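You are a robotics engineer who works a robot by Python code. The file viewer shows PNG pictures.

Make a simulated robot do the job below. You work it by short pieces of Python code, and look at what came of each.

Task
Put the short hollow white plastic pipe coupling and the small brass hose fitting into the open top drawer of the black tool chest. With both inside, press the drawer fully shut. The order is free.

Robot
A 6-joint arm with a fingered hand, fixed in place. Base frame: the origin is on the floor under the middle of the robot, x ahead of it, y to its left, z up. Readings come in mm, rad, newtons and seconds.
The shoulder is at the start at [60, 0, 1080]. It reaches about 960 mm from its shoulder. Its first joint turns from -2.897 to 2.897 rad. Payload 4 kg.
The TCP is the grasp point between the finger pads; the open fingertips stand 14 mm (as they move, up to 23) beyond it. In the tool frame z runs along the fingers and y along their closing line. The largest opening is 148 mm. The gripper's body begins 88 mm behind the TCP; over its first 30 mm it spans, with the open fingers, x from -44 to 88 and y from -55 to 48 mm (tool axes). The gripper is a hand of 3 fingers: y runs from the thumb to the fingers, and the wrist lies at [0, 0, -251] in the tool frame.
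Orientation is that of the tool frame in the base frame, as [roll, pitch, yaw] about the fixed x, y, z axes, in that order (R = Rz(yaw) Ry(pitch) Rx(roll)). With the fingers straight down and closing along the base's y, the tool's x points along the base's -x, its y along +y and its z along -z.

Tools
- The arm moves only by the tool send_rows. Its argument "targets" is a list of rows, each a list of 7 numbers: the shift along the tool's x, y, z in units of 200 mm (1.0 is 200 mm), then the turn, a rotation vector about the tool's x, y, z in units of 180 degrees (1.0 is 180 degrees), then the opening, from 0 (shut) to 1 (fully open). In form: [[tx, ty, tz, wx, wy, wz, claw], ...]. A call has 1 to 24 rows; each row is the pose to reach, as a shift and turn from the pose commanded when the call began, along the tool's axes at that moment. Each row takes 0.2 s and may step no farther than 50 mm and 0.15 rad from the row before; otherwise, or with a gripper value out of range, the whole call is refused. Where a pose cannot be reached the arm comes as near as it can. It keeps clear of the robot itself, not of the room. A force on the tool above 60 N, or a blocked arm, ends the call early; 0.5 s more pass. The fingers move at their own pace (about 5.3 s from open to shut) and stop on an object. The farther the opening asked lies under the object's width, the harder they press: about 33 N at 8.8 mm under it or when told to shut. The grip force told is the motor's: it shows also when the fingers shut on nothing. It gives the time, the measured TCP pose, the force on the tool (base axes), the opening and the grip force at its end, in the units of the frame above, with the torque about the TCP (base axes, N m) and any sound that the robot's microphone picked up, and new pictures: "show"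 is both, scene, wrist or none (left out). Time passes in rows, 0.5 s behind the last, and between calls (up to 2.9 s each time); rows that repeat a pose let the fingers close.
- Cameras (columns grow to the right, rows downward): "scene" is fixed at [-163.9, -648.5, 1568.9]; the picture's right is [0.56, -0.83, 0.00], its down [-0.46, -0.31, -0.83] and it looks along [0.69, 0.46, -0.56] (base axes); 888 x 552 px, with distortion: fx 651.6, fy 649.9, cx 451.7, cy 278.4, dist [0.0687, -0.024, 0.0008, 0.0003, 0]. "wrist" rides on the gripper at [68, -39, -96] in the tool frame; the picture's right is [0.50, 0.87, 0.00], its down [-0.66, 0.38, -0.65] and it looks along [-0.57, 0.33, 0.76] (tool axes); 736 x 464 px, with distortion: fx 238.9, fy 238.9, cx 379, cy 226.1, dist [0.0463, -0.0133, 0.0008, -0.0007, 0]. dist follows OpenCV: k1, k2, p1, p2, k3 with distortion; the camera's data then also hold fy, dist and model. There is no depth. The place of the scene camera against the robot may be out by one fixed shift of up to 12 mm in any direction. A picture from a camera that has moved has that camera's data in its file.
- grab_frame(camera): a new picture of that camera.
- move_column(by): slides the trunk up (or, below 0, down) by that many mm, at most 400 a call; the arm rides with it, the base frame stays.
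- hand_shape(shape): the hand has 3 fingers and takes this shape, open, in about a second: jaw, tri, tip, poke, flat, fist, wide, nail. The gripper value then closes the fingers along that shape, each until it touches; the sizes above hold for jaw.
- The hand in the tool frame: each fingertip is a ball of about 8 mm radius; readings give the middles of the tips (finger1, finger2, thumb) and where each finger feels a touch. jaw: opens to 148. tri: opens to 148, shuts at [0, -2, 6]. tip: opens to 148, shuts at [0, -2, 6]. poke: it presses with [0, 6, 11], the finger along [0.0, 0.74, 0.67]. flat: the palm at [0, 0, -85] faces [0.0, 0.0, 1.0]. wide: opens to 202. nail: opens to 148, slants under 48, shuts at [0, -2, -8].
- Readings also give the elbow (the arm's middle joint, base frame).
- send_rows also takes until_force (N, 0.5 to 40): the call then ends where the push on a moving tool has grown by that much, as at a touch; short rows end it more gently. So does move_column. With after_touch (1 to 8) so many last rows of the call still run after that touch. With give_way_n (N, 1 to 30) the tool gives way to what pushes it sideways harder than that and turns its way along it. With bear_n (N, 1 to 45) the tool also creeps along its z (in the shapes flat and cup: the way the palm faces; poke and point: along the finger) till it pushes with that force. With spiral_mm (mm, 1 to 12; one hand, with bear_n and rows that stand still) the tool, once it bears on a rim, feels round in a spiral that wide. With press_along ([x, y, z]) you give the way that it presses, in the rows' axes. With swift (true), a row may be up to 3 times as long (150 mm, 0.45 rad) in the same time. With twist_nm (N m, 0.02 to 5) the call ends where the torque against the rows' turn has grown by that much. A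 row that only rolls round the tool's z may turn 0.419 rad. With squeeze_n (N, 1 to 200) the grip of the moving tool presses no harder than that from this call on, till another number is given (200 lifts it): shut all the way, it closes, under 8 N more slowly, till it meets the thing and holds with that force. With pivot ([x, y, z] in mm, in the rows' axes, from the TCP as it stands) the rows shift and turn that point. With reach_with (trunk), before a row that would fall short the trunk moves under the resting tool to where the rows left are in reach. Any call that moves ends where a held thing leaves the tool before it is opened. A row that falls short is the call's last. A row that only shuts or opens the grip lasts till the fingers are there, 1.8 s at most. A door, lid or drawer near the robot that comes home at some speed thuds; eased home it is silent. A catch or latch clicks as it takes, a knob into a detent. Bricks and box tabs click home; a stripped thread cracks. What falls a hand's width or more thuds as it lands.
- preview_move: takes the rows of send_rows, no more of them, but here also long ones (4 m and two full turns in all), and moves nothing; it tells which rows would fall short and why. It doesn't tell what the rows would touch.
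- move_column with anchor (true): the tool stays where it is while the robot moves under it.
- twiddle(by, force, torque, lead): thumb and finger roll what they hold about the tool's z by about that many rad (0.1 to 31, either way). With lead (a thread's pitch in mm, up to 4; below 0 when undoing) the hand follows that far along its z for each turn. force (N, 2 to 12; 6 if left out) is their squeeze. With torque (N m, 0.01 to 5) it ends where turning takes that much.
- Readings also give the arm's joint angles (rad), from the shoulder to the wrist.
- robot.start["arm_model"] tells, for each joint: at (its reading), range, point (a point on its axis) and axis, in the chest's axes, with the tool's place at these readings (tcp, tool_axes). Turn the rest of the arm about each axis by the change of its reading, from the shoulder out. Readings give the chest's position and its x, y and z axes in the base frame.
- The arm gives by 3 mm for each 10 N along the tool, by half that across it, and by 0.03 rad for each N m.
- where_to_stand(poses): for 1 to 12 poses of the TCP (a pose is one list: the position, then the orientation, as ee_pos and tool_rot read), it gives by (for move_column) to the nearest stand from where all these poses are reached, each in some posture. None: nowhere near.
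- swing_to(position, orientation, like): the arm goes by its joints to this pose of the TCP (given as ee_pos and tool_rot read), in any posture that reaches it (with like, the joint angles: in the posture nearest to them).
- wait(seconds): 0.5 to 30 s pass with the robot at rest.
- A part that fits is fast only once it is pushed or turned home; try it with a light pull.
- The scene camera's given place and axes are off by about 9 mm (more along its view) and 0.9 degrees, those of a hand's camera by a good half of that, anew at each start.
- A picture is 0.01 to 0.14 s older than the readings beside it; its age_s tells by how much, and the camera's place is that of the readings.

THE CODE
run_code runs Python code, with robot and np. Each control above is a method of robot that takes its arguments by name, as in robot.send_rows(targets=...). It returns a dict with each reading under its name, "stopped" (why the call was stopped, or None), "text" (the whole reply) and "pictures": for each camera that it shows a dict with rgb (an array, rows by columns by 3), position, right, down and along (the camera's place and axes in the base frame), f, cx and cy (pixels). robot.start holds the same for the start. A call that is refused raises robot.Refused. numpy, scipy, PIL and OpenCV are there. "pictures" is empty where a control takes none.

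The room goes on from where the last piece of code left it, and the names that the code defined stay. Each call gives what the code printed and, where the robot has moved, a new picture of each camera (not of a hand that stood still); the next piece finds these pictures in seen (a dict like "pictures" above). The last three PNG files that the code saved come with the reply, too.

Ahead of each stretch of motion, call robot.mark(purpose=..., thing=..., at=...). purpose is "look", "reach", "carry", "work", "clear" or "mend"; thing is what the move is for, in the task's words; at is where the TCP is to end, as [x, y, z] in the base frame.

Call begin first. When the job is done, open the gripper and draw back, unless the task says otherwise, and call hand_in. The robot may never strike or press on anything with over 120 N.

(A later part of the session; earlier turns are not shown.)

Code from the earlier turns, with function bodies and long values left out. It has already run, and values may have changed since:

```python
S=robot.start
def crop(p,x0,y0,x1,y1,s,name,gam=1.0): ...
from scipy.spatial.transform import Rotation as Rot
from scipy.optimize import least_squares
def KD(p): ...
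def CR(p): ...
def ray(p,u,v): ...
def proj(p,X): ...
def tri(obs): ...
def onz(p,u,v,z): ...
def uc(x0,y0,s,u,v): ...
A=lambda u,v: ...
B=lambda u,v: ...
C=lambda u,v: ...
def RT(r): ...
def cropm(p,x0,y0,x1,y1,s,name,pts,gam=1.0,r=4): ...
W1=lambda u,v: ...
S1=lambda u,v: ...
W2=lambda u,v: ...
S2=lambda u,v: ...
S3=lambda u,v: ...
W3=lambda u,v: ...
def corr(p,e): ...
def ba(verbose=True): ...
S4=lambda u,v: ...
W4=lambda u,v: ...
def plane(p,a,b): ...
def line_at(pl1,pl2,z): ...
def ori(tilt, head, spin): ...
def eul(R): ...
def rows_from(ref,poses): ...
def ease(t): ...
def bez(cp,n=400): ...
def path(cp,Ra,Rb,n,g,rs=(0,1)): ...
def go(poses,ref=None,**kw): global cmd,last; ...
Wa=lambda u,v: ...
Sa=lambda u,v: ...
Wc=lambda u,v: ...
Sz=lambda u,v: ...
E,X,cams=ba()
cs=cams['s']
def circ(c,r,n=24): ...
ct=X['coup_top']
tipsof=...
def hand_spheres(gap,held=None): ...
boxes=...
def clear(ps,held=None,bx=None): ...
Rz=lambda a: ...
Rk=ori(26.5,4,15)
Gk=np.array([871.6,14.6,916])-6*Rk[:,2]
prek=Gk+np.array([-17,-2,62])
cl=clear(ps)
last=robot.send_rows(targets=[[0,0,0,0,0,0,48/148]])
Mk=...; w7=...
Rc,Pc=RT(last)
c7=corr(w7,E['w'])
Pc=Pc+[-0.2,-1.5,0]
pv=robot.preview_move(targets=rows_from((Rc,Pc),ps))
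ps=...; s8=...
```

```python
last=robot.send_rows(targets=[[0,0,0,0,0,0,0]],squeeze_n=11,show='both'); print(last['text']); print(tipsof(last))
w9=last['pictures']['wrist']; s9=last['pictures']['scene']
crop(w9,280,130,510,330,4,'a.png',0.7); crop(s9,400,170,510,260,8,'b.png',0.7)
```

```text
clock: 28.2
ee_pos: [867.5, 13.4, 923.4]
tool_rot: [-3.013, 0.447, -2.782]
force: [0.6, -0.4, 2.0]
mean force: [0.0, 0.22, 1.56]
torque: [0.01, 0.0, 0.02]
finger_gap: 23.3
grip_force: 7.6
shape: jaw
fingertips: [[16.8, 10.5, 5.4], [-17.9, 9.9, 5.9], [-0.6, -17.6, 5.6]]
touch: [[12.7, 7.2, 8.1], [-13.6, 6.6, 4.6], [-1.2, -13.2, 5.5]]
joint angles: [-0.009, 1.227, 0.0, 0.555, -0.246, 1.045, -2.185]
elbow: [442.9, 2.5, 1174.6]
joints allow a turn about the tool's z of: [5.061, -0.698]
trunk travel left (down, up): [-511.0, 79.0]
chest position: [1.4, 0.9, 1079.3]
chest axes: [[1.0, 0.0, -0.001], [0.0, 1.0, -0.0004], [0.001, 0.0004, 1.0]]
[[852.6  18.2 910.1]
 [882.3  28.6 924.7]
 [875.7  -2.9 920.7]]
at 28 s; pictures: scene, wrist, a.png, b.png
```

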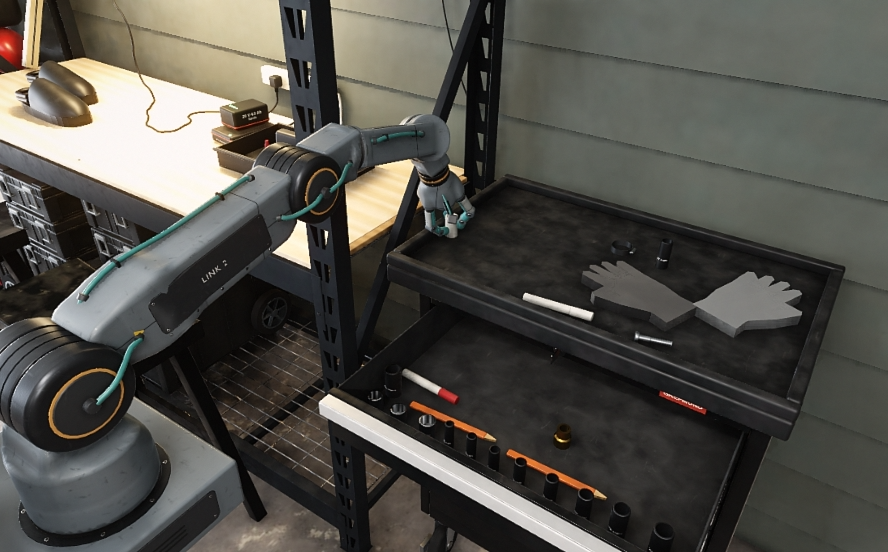

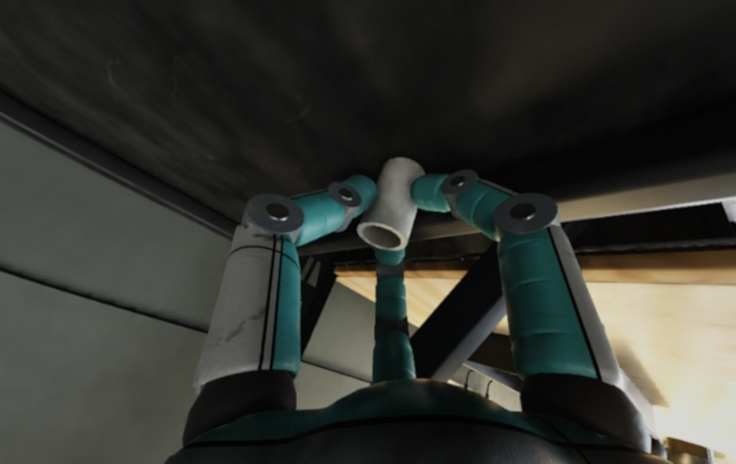

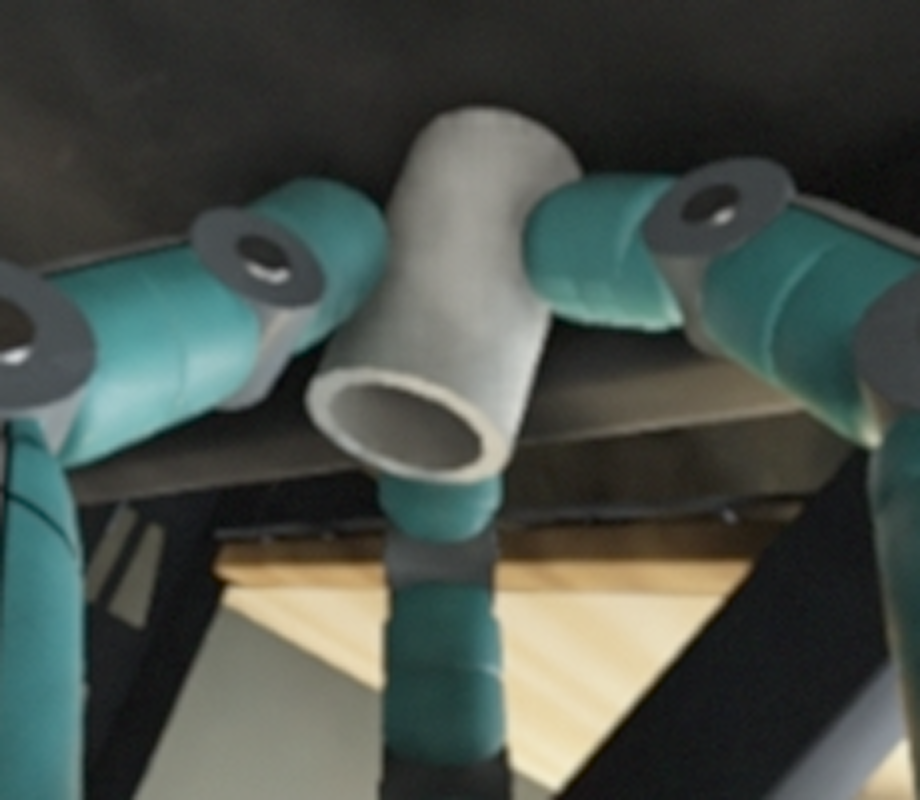

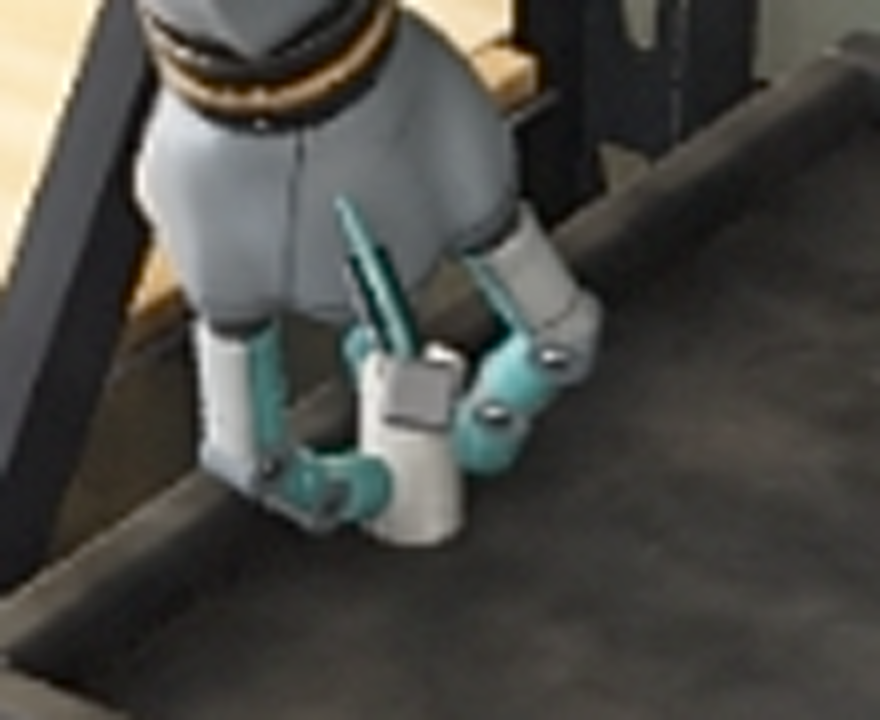

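```python
Rc,Pc=RT(last); Rgk,Pgk=Rc.copy(),Pc.copy()
Dk=np.array([622,-270,751.])
robot.mark(purpose='carry',thing='short hollow white plastic pipe coupling',at=list(Dk))
ps=path([Pc,Pc+[-4,0,40],Pc+[-35,-20,65]],Rc,Rc,7,0)
go(ps,show='both')
w10=last['pictures']['wrist']; s10=last['pictures']['scene']; r10=last
crop(w10,280,130,510,330,4,'a.png',0.7); crop(s10,400,150,510,240,8,'b.png',0.7)
```

```text
clock: 30.1
ee_pos: [833.6, -5.4, 987.7]
tool_rot: [-3.011, 0.449, -2.784]
force: [-0.4, -0.2, -0.3]
torque: [0.0, 0.0, 0.03]
finger_gap: 24.9
grip_force: 6.7
shape: jaw
fingertips: [[16.8, 10.5, 5.4], [-17.9, 9.9, 5.9], [-0.1, -17.3, 5.4]]
touch: [[13.3, 6.5, 6.8], [-13.6, 6.7, 4.2], [-0.6, -13.3, 4.9]]
joint angles: [0.021, 0.998, 0.0, 0.846, -0.204, 0.97, -2.206]
elbow: [409.6, -5.9, 1260.4]
joints allow a turn about the tool's z of: [5.236, -0.698]
trunk travel left (down, up): [-511.0, 79.0]
chest position: [1.4, 0.8, 1079.2]
chest axes: [[1.0, 0.0, -0.001], [0.0, 1.0, -0.0003], [0.001, 0.0003, 1.0]]
at 30 s; pictures: scene, wrist, a.png, b.png
```

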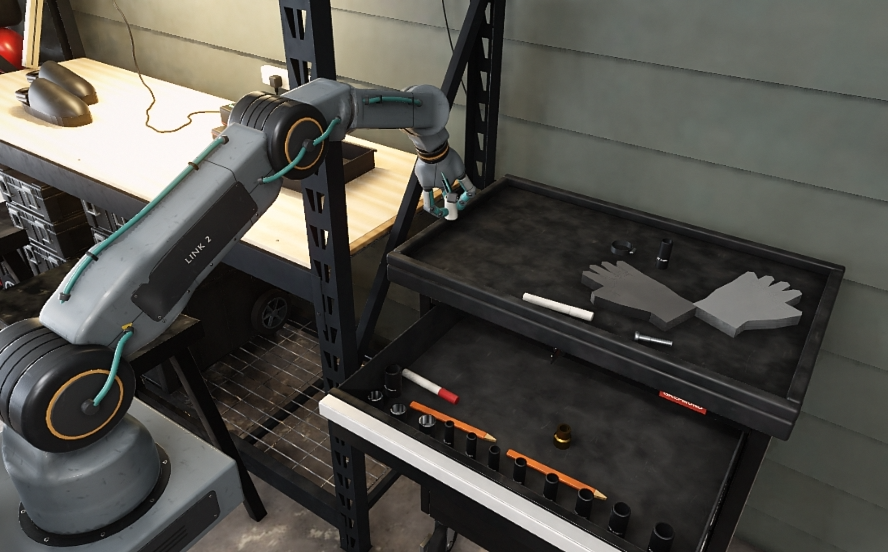

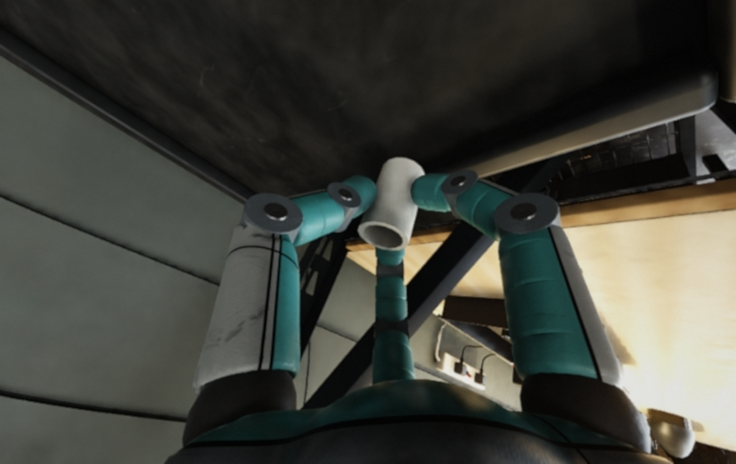

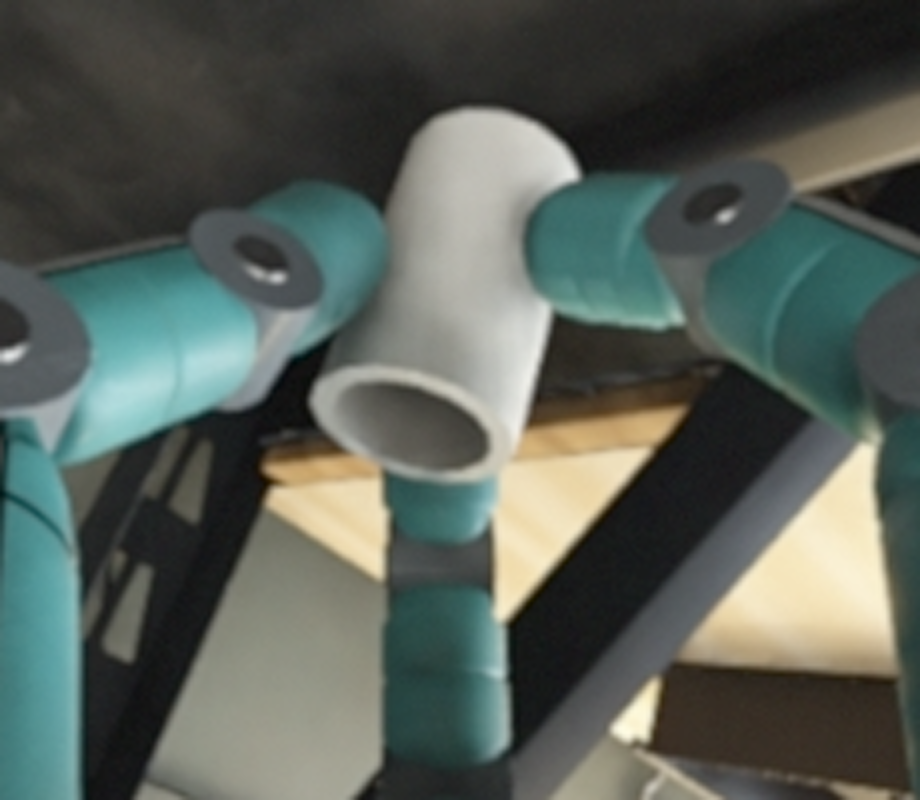

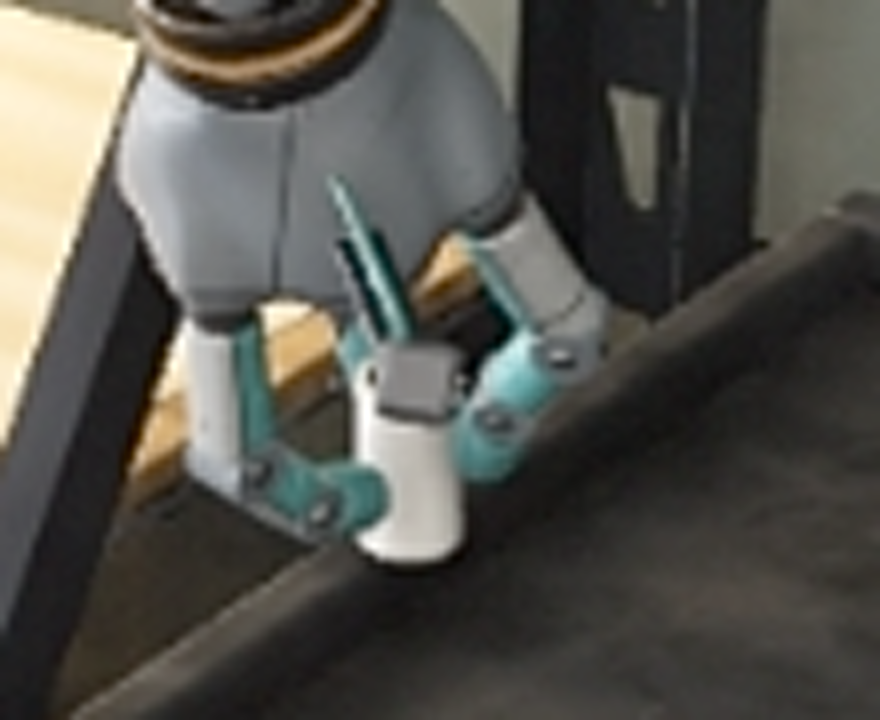

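```python
boxes['brass']=([602,-402,710],[636,-368,753])
boxes['pens']=([542,-520,710],[566,-105,723])
Rc,Pc=RT(last)
for hd in (-10,-20,-30):
  for D in ([624,-250,751],[626,-265,751],[624,-280,751],[630,-245,751]):
    Rd=ori(23.3,hd,15); hov=np.array(D)+[0,0,18]
    ps=path([Pc,[670,-130,1015],[595,D[1],1000],hov],Rc,Rd,20,0)
    print(hd,D,clear(ps,(np.array([6,3,22.]),20)),'\n      ',clear([(np.array(D)+[-.15*z,0,z],Rd,48) for z in range(0,150,10)]))
```

```text
-10 [624, -250, 751] {'top': 35, 'key': 54, 'dfront': 70, 'socks': 36, 'pens': 37, 'marker': 46, 'post': 63, 'rack': 58, 'brass': 73} 
       {'top': 35, 'key': 54, 'dfront': 66, 'socks': 20, 'pens': 15, 'marker': 36, 'post': 266, 'rack': 283, 'brass': 59}
-10 [626, -265, 751] {'top': 35, 'key': 49, 'dfront': 72, 'socks': 38, 'pens': 38, 'marker': 60, 'post': 63, 'rack': 58, 'brass': 62} 
       {'top': 33, 'key': 51, 'dfront': 68, 'socks': 20, 'pens': 17, 'marker': 50, 'post': 281, 'rack': 297, 'brass': 46}
-10 [624, -280, 751] {'top': 35, 'key': 49, 'dfront': 70, 'socks': 36, 'pens': 37, 'marker': 73, 'post': 63, 'rack': 58, 'brass': 50} 
       {'top': 35, 'key': 47, 'dfront': 66, 'socks': 20, 'pens': 15, 'marker': 63, 'post': 296, 'rack': 312, 'brass': 34}
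-10 [630, -245, 751] {'top': 32, 'key': 49, 'dfront': 76, 'socks': 39, 'pens': 41, 'marker': 42, 'post': 63, 'rack': 58, 'brass': 77} 
       {'top': 29, 'key': 50, 'dfront': 72, 'socks': 21, 'pens': 20, 'marker': 31, 'post': 260, 'rack': 277, 'brass': 63}
-20 [624, -250, 751] {'top': 32, 'key': 60, 'dfront': 65, 'socks': 38, 'pens': 39, 'marker': 42, 'post': 63, 'rack': 58, 'brass': 75} 
       {'top': 30, 'key': 62, 'dfront': 61, 'socks': 20, 'pens': 18, 'marker': 29, 'post': 249, 'rack': 266, 'brass': 61}
-20 [626, -265, 751] {'top': 31, 'key': 54, 'dfront': 67, 'socks': 38, 'pens': 40, 'marker': 53, 'post': 63, 'rack': 58, 'brass': 63} 
       {'top': 28, 'key': 53, 'dfront': 63, 'socks': 20, 'pens': 20, 'marker': 40, 'post': 263, 'rack': 280, 'brass': 48}
-20 [624, -280, 751] {'top': 32, 'key': 46, 'dfront': 65, 'socks': 38, 'pens': 39, 'marker': 65, 'post': 63, 'rack': 58, 'brass': 50} 
       {'top': 30, 'key': 45, 'dfront': 61, 'socks': 20, 'pens': 18, 'marker': 53, 'post': 278, 'rack': 295, 'brass': 35}
-20 [630, -245, 751] {'top': 27, 'key': 57, 'dfront': 71, 'socks': 38, 'pens': 43, 'marker': 38, 'post': 63, 'rack': 58, 'brass': 79} 
       {'top': 24, 'key': 57, 'dfront': 67, 'socks': 20, 'pens': 23, 'marker': 23, 'post': 243, 'rack': 260, 'brass': 65}
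-30 [624, -250, 751] {'top': 28, 'key': 65, 'dfront': 63, 'socks': 38, 'pens': 41, 'marker': 39, 'post': 63, 'rack': 57, 'brass': 78} 
       {'top': 25, 'key': 65, 'dfront': 59, 'socks': 20, 'pens': 22, 'marker': 20, 'post': 232, 'rack': 249, 'brass': 64}
-30 [626, -265, 751] {'top': 26, 'key': 53, 'dfront': 65, 'socks': 38, 'pens': 43, 'marker': 47, 'post': 63, 'rack': 58, 'brass': 66} 
       {'top': 23, 'key': 51, 'dfront': 61, 'socks': 20, 'pens': 24, 'marker': 30, 'post': 247, 'rack': 264, 'brass': 51}
-30 [624, -280, 751] {'top': 28, 'key': 40, 'dfront': 63, 'socks': 38, 'pens': 41, 'marker': 58, 'post': 63, 'rack': 58, 'brass': 52} 
       {'top': 25, 'key': 38, 'dfront': 59, 'socks': 20, 'pens': 22, 'marker': 43, 'post': 262, 'rack': 279, 'brass': 37}
-30 [630, -245, 751] {'top': 23, 'key': 62, 'dfront': 69, 'socks': 38, 'pens': 46, 'marker': 35, 'post': 63, 'rack': 57, 'brass': 82} 
       {'top': 19, 'key': 64, 'dfront': 65, 'socks': 20, 'pens': 26, 'marker': 16, 'post': 226, 'rack': 243, 'brass': 69}
at 30 s; pictures: none, as the robot has not moved
```

```python
Dk=np.array([627,-265,751.]); Rd=ori(23.3,-20,15); hov=Dk+[0,0,15]
ps=path([Pc,[670,-130,1015],[595,Dk[1],1000],hov],Rc,Rd,20,0)
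pv=robot.preview_move(targets=rows_from((Rc,Pc),ps)); print(pv['text'])
if 'every row' in pv['text']:
    robot.mark(purpose='carry',thing='short hollow white plastic pipe coupling',at=list(Dk))
    go(ps)
    if last['stopped'] is None and last['finger_gap']>20:
        Rc,Pc=RT(last)
        zs=[4,7]+list(np.arange(9,24,1.5))
        go([(Pc-[0,0,z],Rc,0) for z in zs],until_force=1.8,show='both')
        w11=last['pictures']['wrist']; s11=last['pictures']['scene']
        crop(w11,280,130,510,330,4,'a.png',0.6); crop(s11,450,345,560,435,8,'b.png',0.6)
```

```text
every row is in reach
fingertips at the last pose, as now bent (base frame): [[615.0, -256.0, 754.0], [647.0, -259.0, 766.0], [627.0, -285.0, 763.0]]
clock: 35.2
ee_pos: [627.5, -267.0, 766.5]
tool_rot: [-3.031, 0.386, 3.079]
force: [0.0, 0.7, -0.3]
torque: [-0.02, -0.01, 0.04]
finger_gap: 25.0
grip_force: 7.7
shape: jaw
fingertips: [[17.5, 9.2, 4.2], [-17.9, 9.9, 5.9], [-0.1, -17.3, 5.4]]
touch: [[12.9, 6.4, 7.4], [-14.6, 6.1, 3.6], [-1.4, -12.6, 5.0]]
joint angles: [0.457, 1.007, 0.0, 1.653, 0.456, 0.108, -2.443]
elbow: [376.6, -156.3, 1256.9]
joints allow a turn about the tool's z of: [5.585, -0.698]
trunk travel left (down, up): [-511.0, 79.0]
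chest position: [1.0, 0.1, 1079.8]
chest axes: [[1.0, 0.0, -0.0007], [0.0, 1.0, 0.0002], [0.0007, -0.0002, 1.0]]
clock: 37.5
ee_pos: [627.0, -266.7, 751.7]
tool_rot: [-3.031, 0.386, 3.079]
force: [-0.9, 0.6, 0.9]
torque: [-0.02, -0.01, 0.02]
finger_gap: 24.4
grip_force: 7.9
shape: jaw
fingertips: [[16.1, 10.0, 4.5], [-18.6, 9.0, 6.6], [-0.1, -17.3, 5.4]]
touch: [[12.0, 6.6, 7.4], [-14.2, 5.8, 5.2], [-1.3, -13.2, 4.8]]
joint angles: [0.457, 1.037, 0.0, 1.644, 0.593, 0.086, -2.571]
elbow: [379.7, -156.8, 1248.0]
joints allow a turn about the tool's z of: [5.76, -0.524]
trunk travel left (down, up): [-511.0, 79.0]
chest position: [0.9, 0.1, 1079.7]
chest axes: [[1.0, 0.0, -0.0006], [0.0, 1.0, 0.0002], [0.0006, -0.0002, 1.0]]
stopped in row 9: the force on the tool changed by as much as was asked; the commanded pose now lies on the row's line, as far along as the tool got
at 38 s; pictures: scene, wrist, a.png, b.png
```

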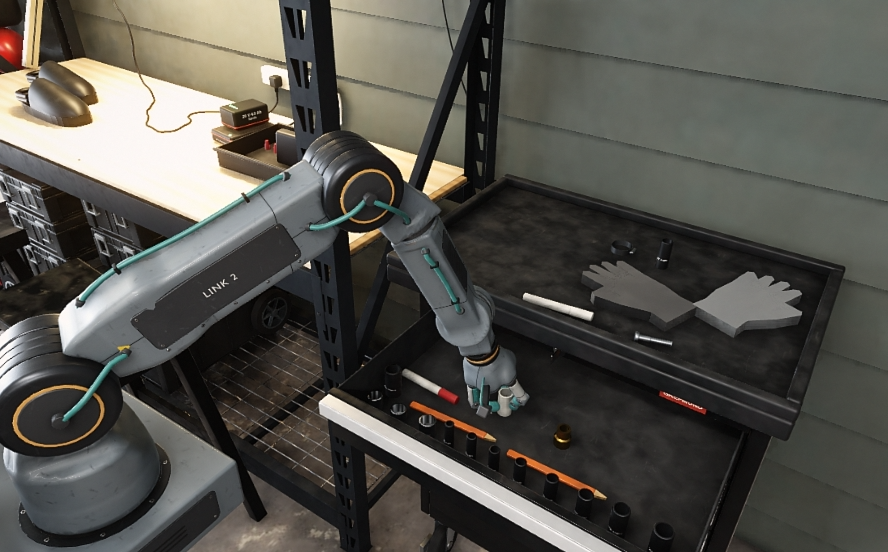

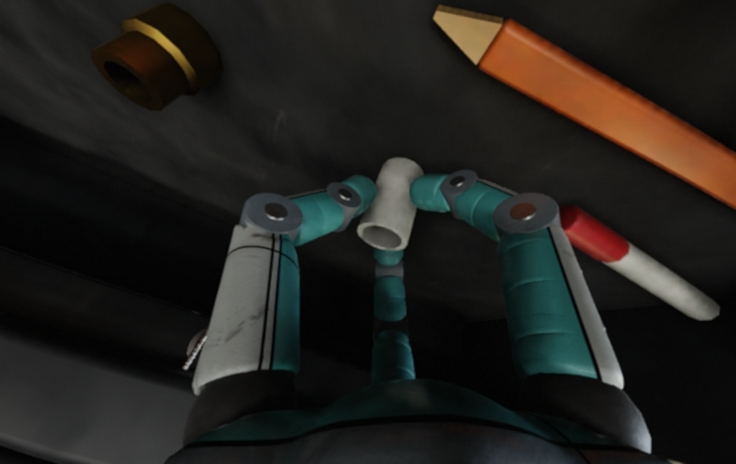

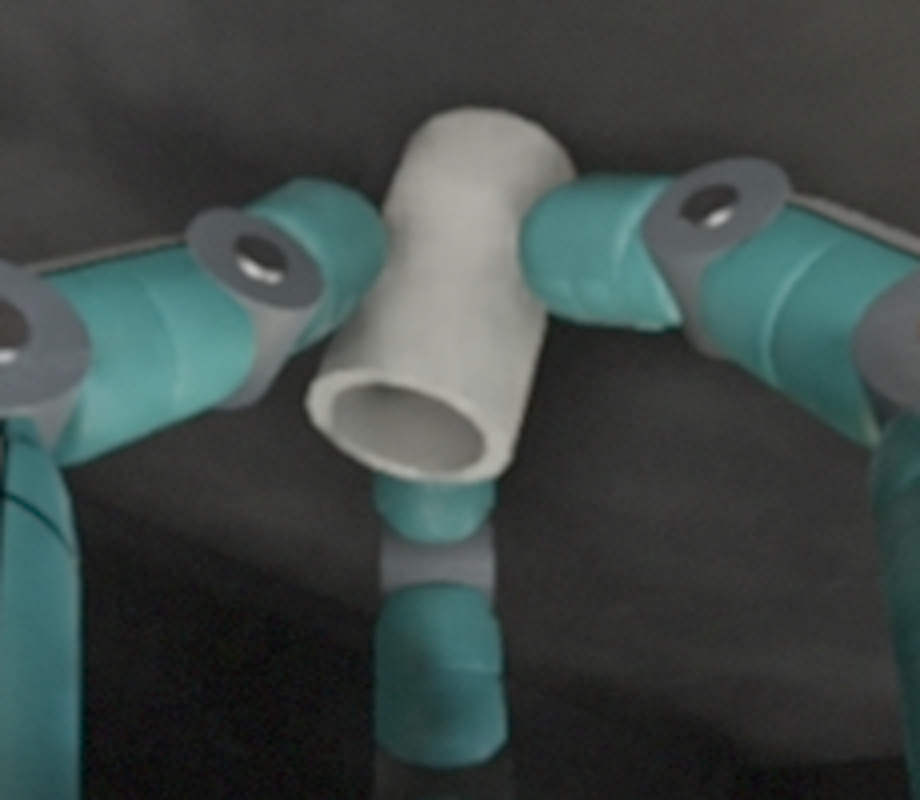

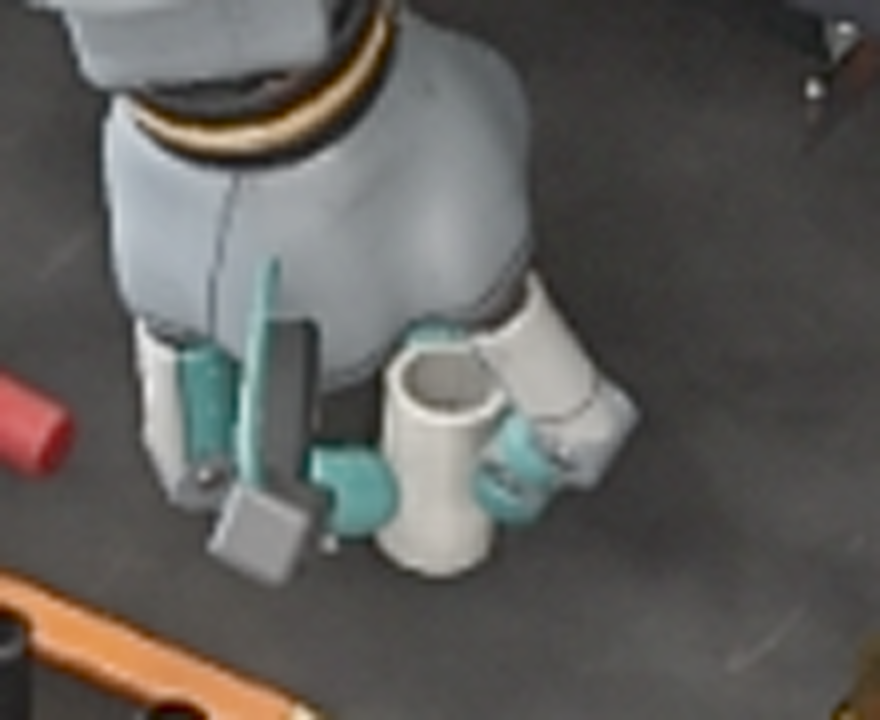

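```python
AM=S['arm_model']; ch=np.array([0.9,0.1,1079.5])
def fk(q,full=False):
    R=np.eye(3);t=np.zeros(3);js=[]
    for i in range(7):
        a=np.array(AM['axis'][i]);p=np.array(AM['point'][i]); js.append(R@p+t+ch)
        if np.linalg.norm(a)<.5: continue
        Ri=Rot.from_rotvec(a/np.linalg.norm(a)*(q[i]-AM['at'][i])).as_matrix()
        t=t+R@(p-Ri@p); R=R@Ri
    Rt=Rot.from_matrix(R@np.array(AM['tool_axes']).T).as_matrix(); P=R@np.array(AM['tcp'])+t+ch
    return (Rt,P,np.array(js)) if full else (Rt,P)
idx=[0,1,3,4,5,6]
def ik(P,R,q0):
    def f(x):
        q=np.zeros(7);q[idx]=x;Rr,Pp=fk(q);return np.r_[Pp-P,300*Rot.from_matrix(Rr@R.T).as_rotvec()]
    s=least_squares(f,np.array(q0)[idx]);q=np.zeros(7);q[idx]=s.x;return q,s.cost
qn=np.array(last['joint angles']); Rc,Pc=RT(last); Rm,Pm=fk(qn)
print(Pm-Pc,Rot.from_matrix(Rm@Rc.T).as_rotvec()*1000)
def onx(p,u,v,x):
    o,d=ray(p,u,v); return o+d*(x-o[0])/d[0]
print('handle',onx(cs,*S1(113,378),391),onx(cs,*S1(121,441),391),onz(cs,*S1(1030,838),810),onx(cs,*S1(825,838),391))
print('platform corner',onz(cs,235,460,760))
Rp=ori(65,0,30); q=np.array([1.3,1.0,0,2.0,-0.9,-1.0,-1.0])
for x in (360,450,550,650,700):
    q,c=ik(np.array([x,-420,798.]),Rp,q); print(x,np.round(q,2).tolist(),round(c,2),fk(q,True)[2][[3,5]].round().tolist())
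crop(s8,300,370,680,552,3,'a.png',0.7)
```

```text
[ 0.7 -0.2  1.9] [ 0.4 -1.   1.3]
handle [391.  -42.8 808. ] [391.  -43.1 784.2] [ 399.1 -335.8  810. ] [ 391.  -281.3  780.9]
platform corner [257.9  14.  760. ]
360 [1.4, 1.13, 0.0, 1.96, -1.05, -1.33, -1.66] 0.0 [[123.0, -366.0, 1213.0], [133.0, -420.0, 904.0]]
450 [1.2, 1.14, 0.0, 1.87, -0.9, -1.29, -1.6] 0.0 [[195.0, -348.0, 1208.0], [223.0, -420.0, 904.0]]
550 [1.01, 1.18, 0.0, 1.7, -0.82, -1.18, -1.5] 0.0 [[260.0, -320.0, 1195.0], [323.0, -420.0, 904.0]]
650 [0.86, 1.25, 0.0, 1.44, -0.83, -1.03, -1.38] 0.0 [[312.0, -291.0, 1168.0], [423.0, -420.0, 904.0]]
700 [0.79, 1.31, 0.0, 1.27, -0.88, -0.93, -1.28] 0.0 [[333.0, -277.0, 1146.0], [473.0, -420.0, 904.0]]
at 38 s; pictures: a.png
```

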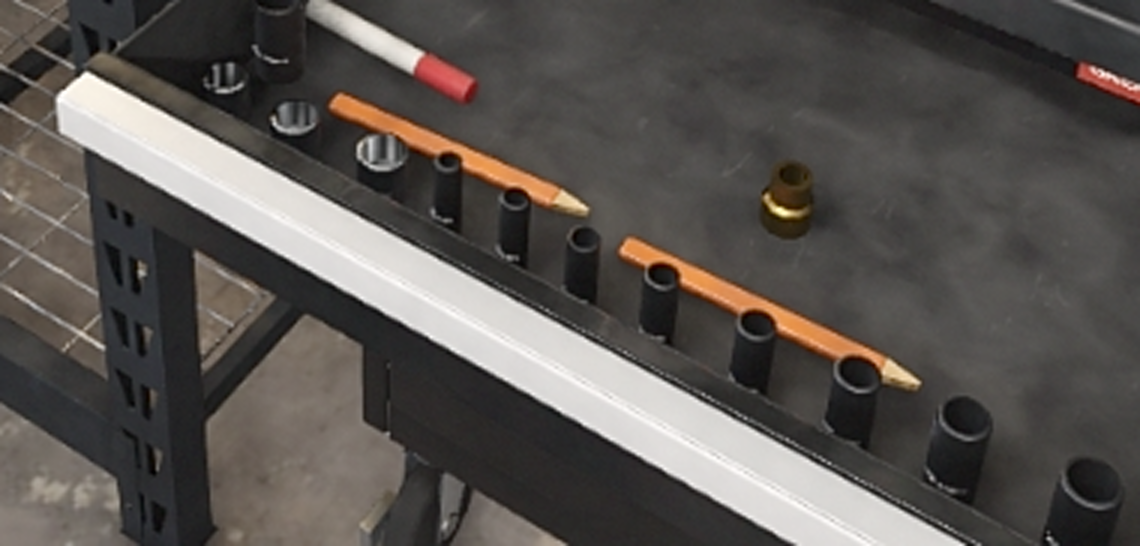

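```python
Rp=ori(60,0,30); Pp=np.array([358,-415,795.])
qe,c=ik(Pp,Rp,[1.4,1.13,0,1.96,-1.05,-1.33,-1.66]); print(np.round(qe,2).tolist(),c)
N=24
base=path([Pm,Pm+[-35,12,140],[480,-360,930],[300,-415,930],Pp],Rm,Rm,N,48)
ps=[];q=qn.copy()
for i,(p,_,_) in enumerate(base):
    t=(i+1)/N; e=ease(np.clip((t-0.12)/0.85,0,1)); q[4:]=qn[4:]+(qe[4:]-qn[4:])*e
    def f(x):
        qq=q.copy();qq[[0,1,3]]=x;return fk(qq)[1]-p
    q[[0,1,3]]=least_squares(f,q[[0,1,3]]).x
    R,_=fk(q); ps.append((p,R,48 if i<9 else 0))
    dr=Rot.from_matrix(R@(ps[-2][1] if i else Rm).T).magnitude()
    print(i,p,np.round(q,2).tolist(),round(dr,3),round(np.degrees(np.arccos(-R[2,2]))))
print(clear([(p,R,max(0,48-max(0,i-10)*5.5)) for i,(p,R,g) in enumerate(ps)]))
cp_=Pm+6*Rm[:,2]
print('coupling clearance',[round(min(np.hypot(max(0,np.linalg.norm((R@c+p-cp_)[:2])-14),max(0,(R@c+p)[2]-765))-r for c,r in hand_spheres(48)),1) for p,R,g in ps[:8]])
pv=robot.preview_move(targets=rows_from((Rm,Pm),ps)); print(pv['text'])
```

```text
[1.38, 1.09, 0.0, 1.99, -1.08, -1.22, -1.68] 4.1458044648720426e-26
0 [ 627.2 -266.8  755.9] [0.46, 1.03, 0.0, 1.65, 0.59, 0.09, -2.57] 0.001 23
1 [ 625.4 -266.3  762.4] [0.46, 1.01, 0.0, 1.66, 0.59, 0.09, -2.57] 0.002 23
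2 [ 622.2 -266.1  772.7] [0.46, 0.99, 0.0, 1.69, 0.59, 0.09, -2.57] 0.004 23
3 [ 617.2 -266.5  786.2] [0.46, 0.95, 0.0, 1.72, 0.58, 0.07, -2.56] 0.016 24
4 [ 609.9 -268.3  802.1] [0.46, 0.91, 0.0, 1.77, 0.54, 0.05, -2.54] 0.037 25
5 [ 599.9 -271.9  819.5] [0.47, 0.86, 0.0, 1.82, 0.49, 0.0, -2.52] 0.054 26
6 [ 586.7 -277.9  837.1] [0.48, 0.81, 0.0, 1.89, 0.42, -0.05, -2.48] 0.065 28
7 [ 570.5 -286.3  853.9] [0.5, 0.76, 0.0, 1.96, 0.33, -0.12, -2.43] 0.071 30
8 [ 551.4 -296.7  868.9] [0.53, 0.71, 0.0, 2.04, 0.23, -0.2, -2.38] 0.072 32
9 [ 529.9 -308.8  881.5] [0.58, 0.67, 0.0, 2.11, 0.12, -0.28, -2.32] 0.068 35
10 [ 506.7 -321.9  891.4] [0.64, 0.63, 0.0, 2.18, 0.01, -0.37, -2.26] 0.061 37
11 [ 482.2 -335.5  898.4] [0.71, 0.61, 0.0, 2.24, -0.11, -0.46, -2.2] 0.053 39
12 [ 457.2 -349.3  902.3] [0.8, 0.6, 0.0, 2.29, -0.23, -0.56, -2.13] 0.046 41
13 [ 432.1 -362.8  903. ] [0.9, 0.6, 0.0, 2.33, -0.36, -0.65, -2.07] 0.044 43
14 [ 407.9 -375.7  900.1] [1.01, 0.62, 0.0, 2.34, -0.48, -0.75, -2.0] 0.047 45
15 [ 385.4 -387.6  893. ] [1.11, 0.66, 0.0, 2.34, -0.59, -0.84, -1.94] 0.053 47
16 [ 366.5 -398.1  881. ] [1.21, 0.72, 0.0, 2.31, -0.7, -0.92, -1.89] 0.06 49
17 [ 353.5 -406.1  864.1] [1.28, 0.79, 0.0, 2.27, -0.8, -1.0, -1.83] 0.067 51
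18 [ 348.2 -411.   845.2] [1.34, 0.87, 0.0, 2.21, -0.89, -1.07, -1.79] 0.072 54
19 [ 348.5 -413.5  827.8] [1.36, 0.95, 0.0, 2.14, -0.97, -1.13, -1.75] 0.072 56
20 [ 351.4 -414.6  813.7] [1.38, 1.01, 0.0, 2.07, -1.02, -1.17, -1.72] 0.063 58
21 [ 354.6 -414.9  803.5] [1.38, 1.06, 0.0, 2.02, -1.06, -1.2, -1.69] 0.047 59
22 [ 357.1 -415.   797.2] [1.38, 1.08, 0.0, 2.0, -1.08, -1.22, -1.69] 0.024 60
23 [ 358. -415.  795.] [1.38, 1.09, 0.0, 1.99, -1.08, -1.22, -1.68] 0.003 60
{'top': 33, 'key': 51, 'dfront': 14, 'socks': 26, 'pens': 23, 'marker': 43, 'post': 262, 'rack': 278, 'brass': 49}
coupling clearance [np.float64(7.2), np.float64(6.0), np.float64(7.7), np.float64(15.8), np.float64(26.6), np.float64(43.6), np.float64(64.3), np.float64(82.8)]
every row is in reach
fingertips at the last pose, as now bent (base frame): [[352.0, -414.0, 773.0], [369.0, -397.0, 800.0], [366.0, -430.0, 798.0]]
at 38 s; pictures: scene, wrist
```

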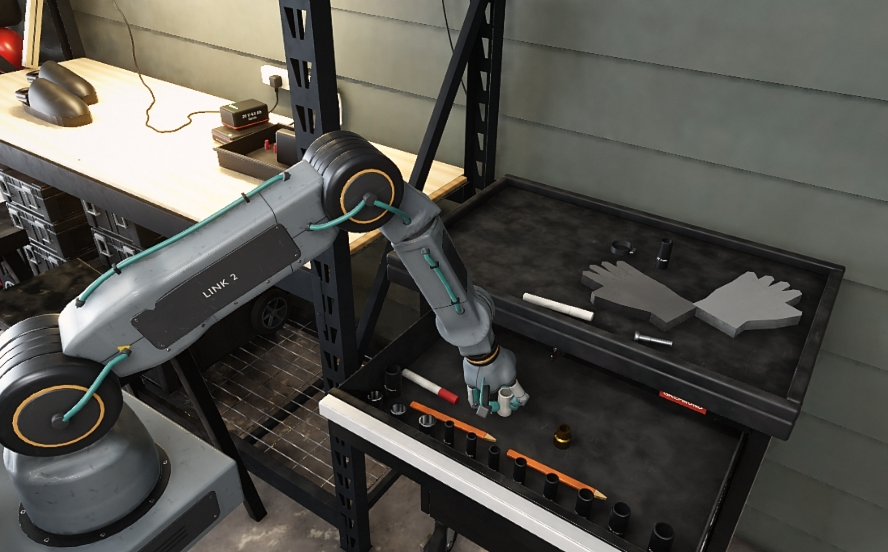

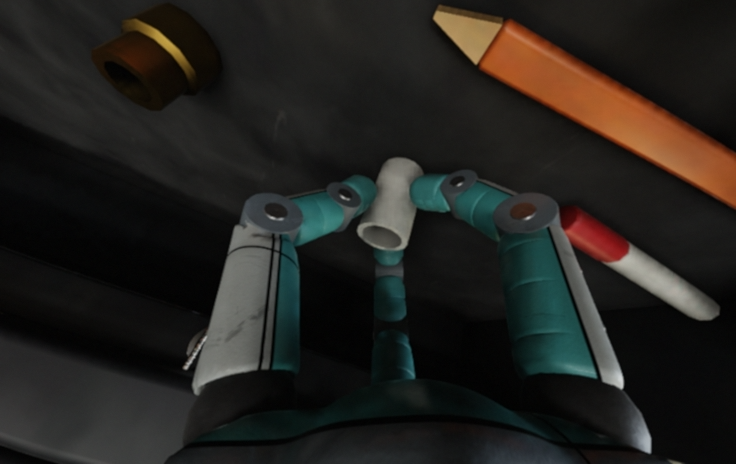

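```python
robot.mark(purpose='clear',thing='short hollow white plastic pipe coupling',at=list(Pc))
last=robot.send_rows(targets=[[0,0,0,0,0,0,48/148]]); print(last['text'])
if last['finger_gap']>42:
    robot.mark(purpose='reach',thing='open top drawer of the black tool chest',at=list(Pp))
    go(ps,ref=(Rm,Pm),squeeze_n=200,show='both')
    w12=last['pictures']['wrist']; s12=last['pictures']['scene']; print(tipsof(last))
    H=np.array([[391,y,z] for y in range(-640,-40,15) for z in (784,808)])
    cropm(w12,0,0,736,464,2,'a.png',proj(corr(w12,E['w']),H),0.7,2)
    cropm(s12,380,340,680,552,4,'b.png',proj(cs,np.vstack([H,tipsof(last)])),0.7,2)
```

```text
clock: 38.7
ee_pos: [627.3, -266.8, 751.4]
tool_rot: [-3.031, 0.386, 3.079]
force: [0.4, -0.5, 0.4]
mean force: [-0.14, 0.11, 0.43]
torque: [0.01, 0.03, -0.02]
finger_gap: 48.2
grip_force: 0.0
shape: jaw
fingertips: [[27.7, 16.1, 5.8], [-28.2, 16.2, 5.6], [-0.1, -32.6, 5.8]]
joint angles: [0.457, 1.038, 0.0, 1.642, 0.593, 0.087, -2.569]
elbow: [381.0, -157.3, 1244.2]
joints allow a turn about the tool's z of: [5.76, -0.524]
trunk travel left (down, up): [-511.0, 79.0]
chest position: [1.0, 0.1, 1079.7]
chest axes: [[1.0, 0.0, -0.0007], [0.0, 1.0, 0.0002], [0.0007, -0.0002, 1.0]]
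clock: 44.9
ee_pos: [356.6, -413.9, 793.1]
tool_rot: [-2.427, 0.848, -2.286]
force: [0.1, 0.1, -0.1]
torque: [0.0, 0.01, 0.02]
finger_gap: 0.1
grip_force: 2.6
shape: jaw
fingertips: [[5.9, 2.9, 7.3], [-7.0, 3.6, 5.9], [0.6, -8.1, 5.9]]
joint angles: [1.381, 1.089, 0.0, 1.991, -1.077, -1.22, -1.688]
elbow: [127.9, -358.2, 1228.5]
joints allow a turn about the tool's z of: [4.712, -1.222]
trunk travel left (down, up): [-511.0, 79.0]
chest position: [-0.4, -0.8, 1079.2]
chest axes: [[1.0, 0.0, 0.0003], [0.0, 1.0, 0.0008], [-0.0003, -0.0008, 1.0]]
[[ 359.6 -414.3  783.8]
 [ 363.9 -407.3  793.8]
 [ 363.5 -421.2  793.2]]
at 45 s; pictures: scene, wrist, a.png, b.png
```

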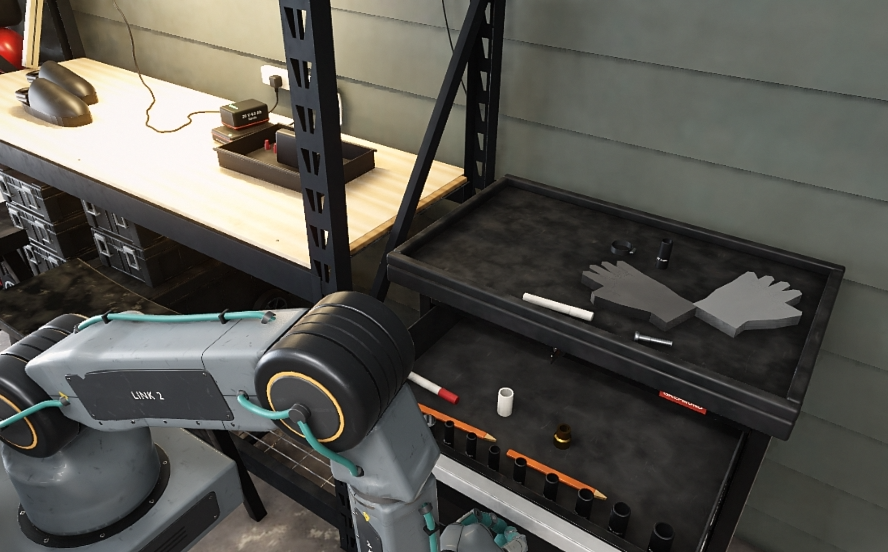

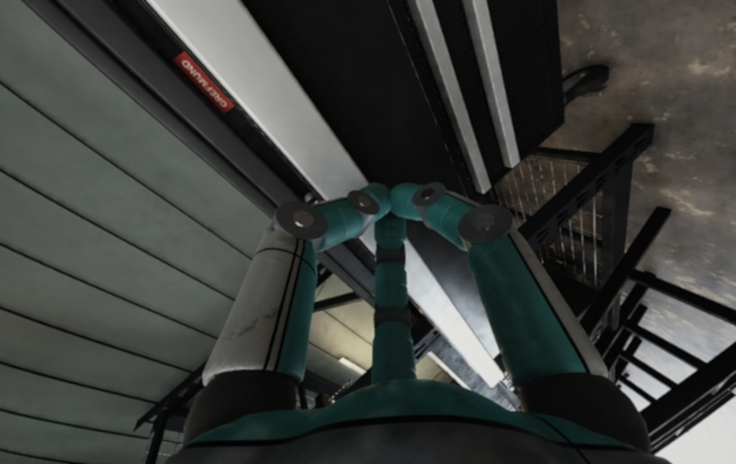

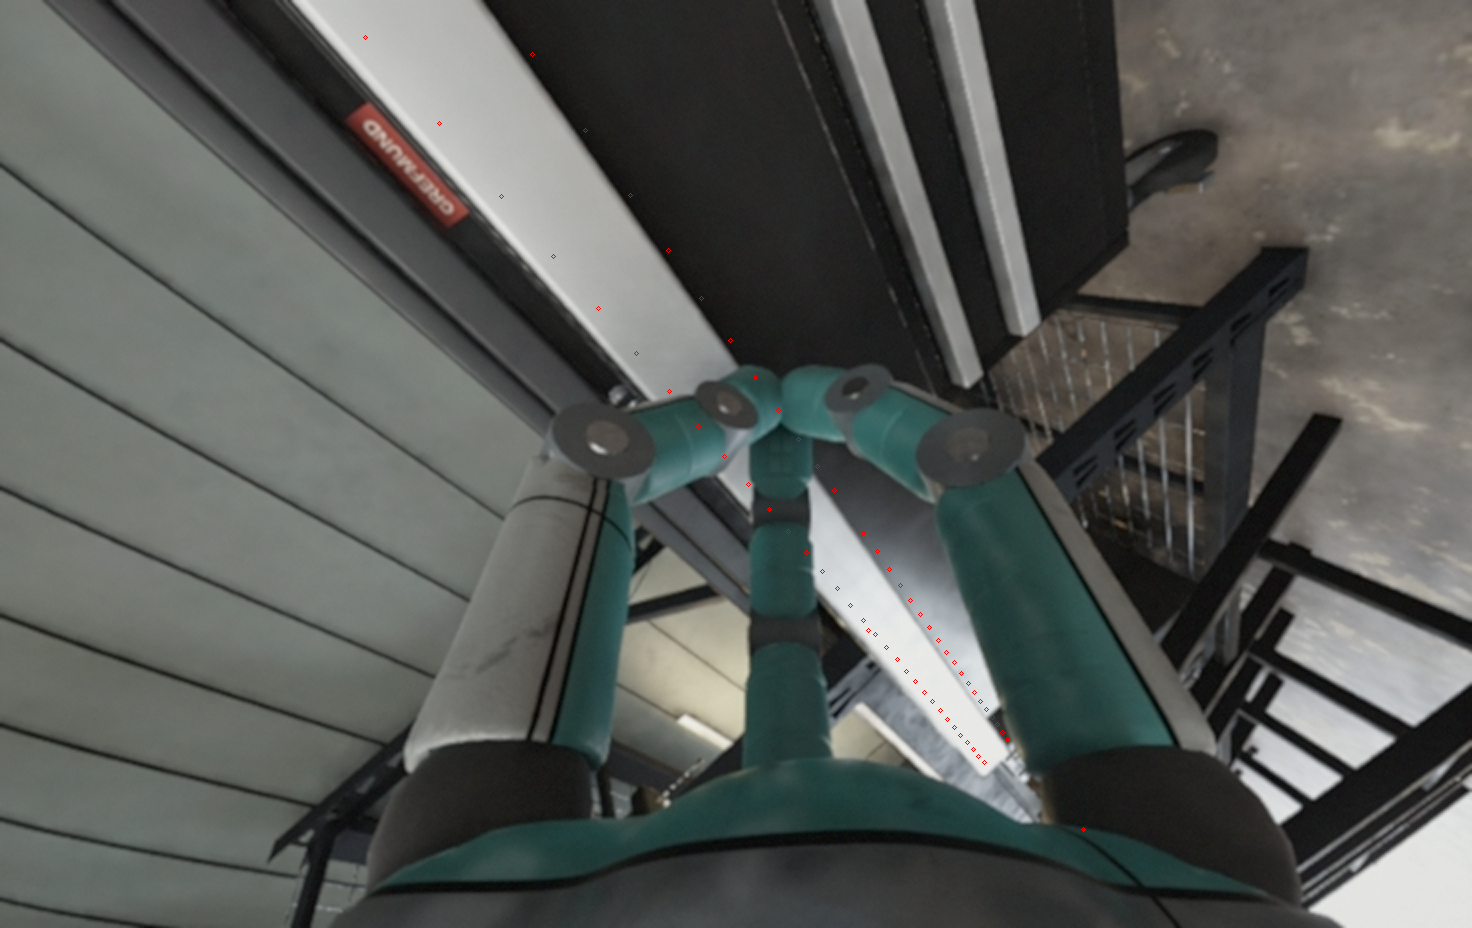

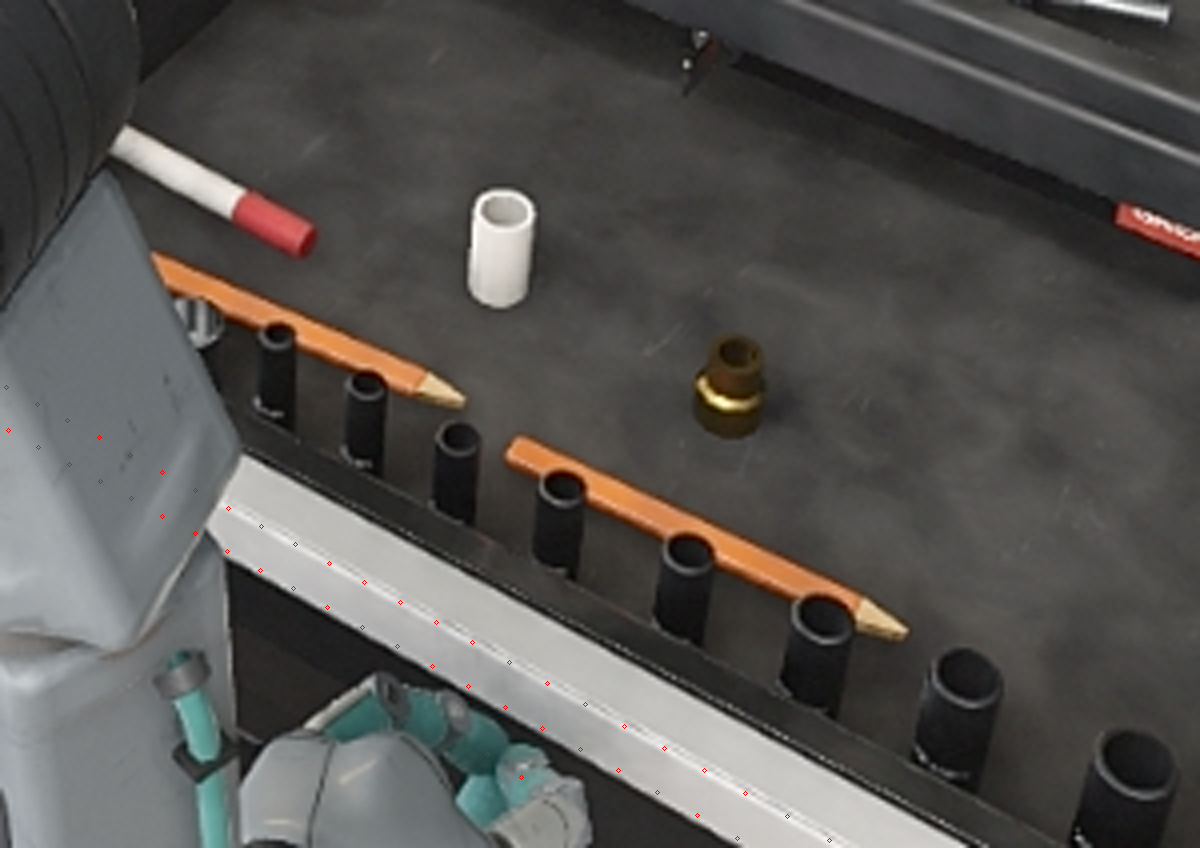

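```python
c12=corr(w12,E['w'])
def ony(p,u,v,y):
    o,d=ray(p,u,v); return o+d*(y-o[1])/d[1]
print([ony(c12,*Wc(*uv),-43) for uv in [(968,388),(981,376),(1026,336),(1040,322),(1008,752)]])
Rc,Pc=RT(last)
steps=[3,5,5,5,5,7,10,13]+[15]*12+[13,10,7,5]
xs=np.cumsum(steps); print(len(xs),xs[-1]+Pc[0])
ps=[(np.array([Pc[0]+x,Pc[1],Pc[2]+min(1,x/12)*(798-Pc[2])]),Rc,0) for x in xs]
pv=robot.preview_move(targets=rows_from((Rc,Pc),ps)); print(pv['text'])
if 'every row' in pv['text']:
    robot.mark(purpose='work',thing='open top drawer of the black tool chest',at=[678,-414,798])
    go(ps,show='both')
    w13=last['pictures']['wrist']; s13=last['pictures']['scene']
    crop(w13,0,0,736,464,2,'a.png',0.6); crop(s13,380,270,800,552,3,'b.png',0.6)
```

```text
[array([687.8, -43. , 499.4]), array([688.3, -43. , 475.4]), array([688. , -43. , 394.1]), array([690. , -43. , 365.9]), array([388.6, -43. , 789.5])]
24 624.6
every row is in reach
fingertips at the last pose, as now bent (base frame): [[628.0, -414.0, 789.0], [633.0, -408.0, 799.0], [633.0, -421.0, 799.0]]
clock: 50.2
ee_pos: [625.9, -413.9, 798.0]
tool_rot: [-2.429, 0.849, -2.289]
force: [-2.2, 0.4, -0.6]
torque: [0.0, 0.03, -0.04]
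finger_gap: 0.1
grip_force: 33.2
shape: jaw
fingertips: [[3.8, 3.3, 6.9], [-4.7, 3.5, 5.0], [-0.1, -5.0, 3.9]]
joint angles: [0.871, 1.183, 0.0, 1.532, -0.89, -0.951, -1.393]
elbow: [305.2, -288.1, 1189.9]
joints allow a turn about the tool's z of: [4.363, -1.571]
trunk travel left (down, up): [-511.0, 79.0]
chest position: [0.8, -0.9, 1079.9]
chest axes: [[1.0, 0.0, -0.0003], [0.0, 1.0, 0.0007], [0.0003, -0.0007, 1.0]]
at 50 s; pictures: scene, wrist, a.png, b.png
```

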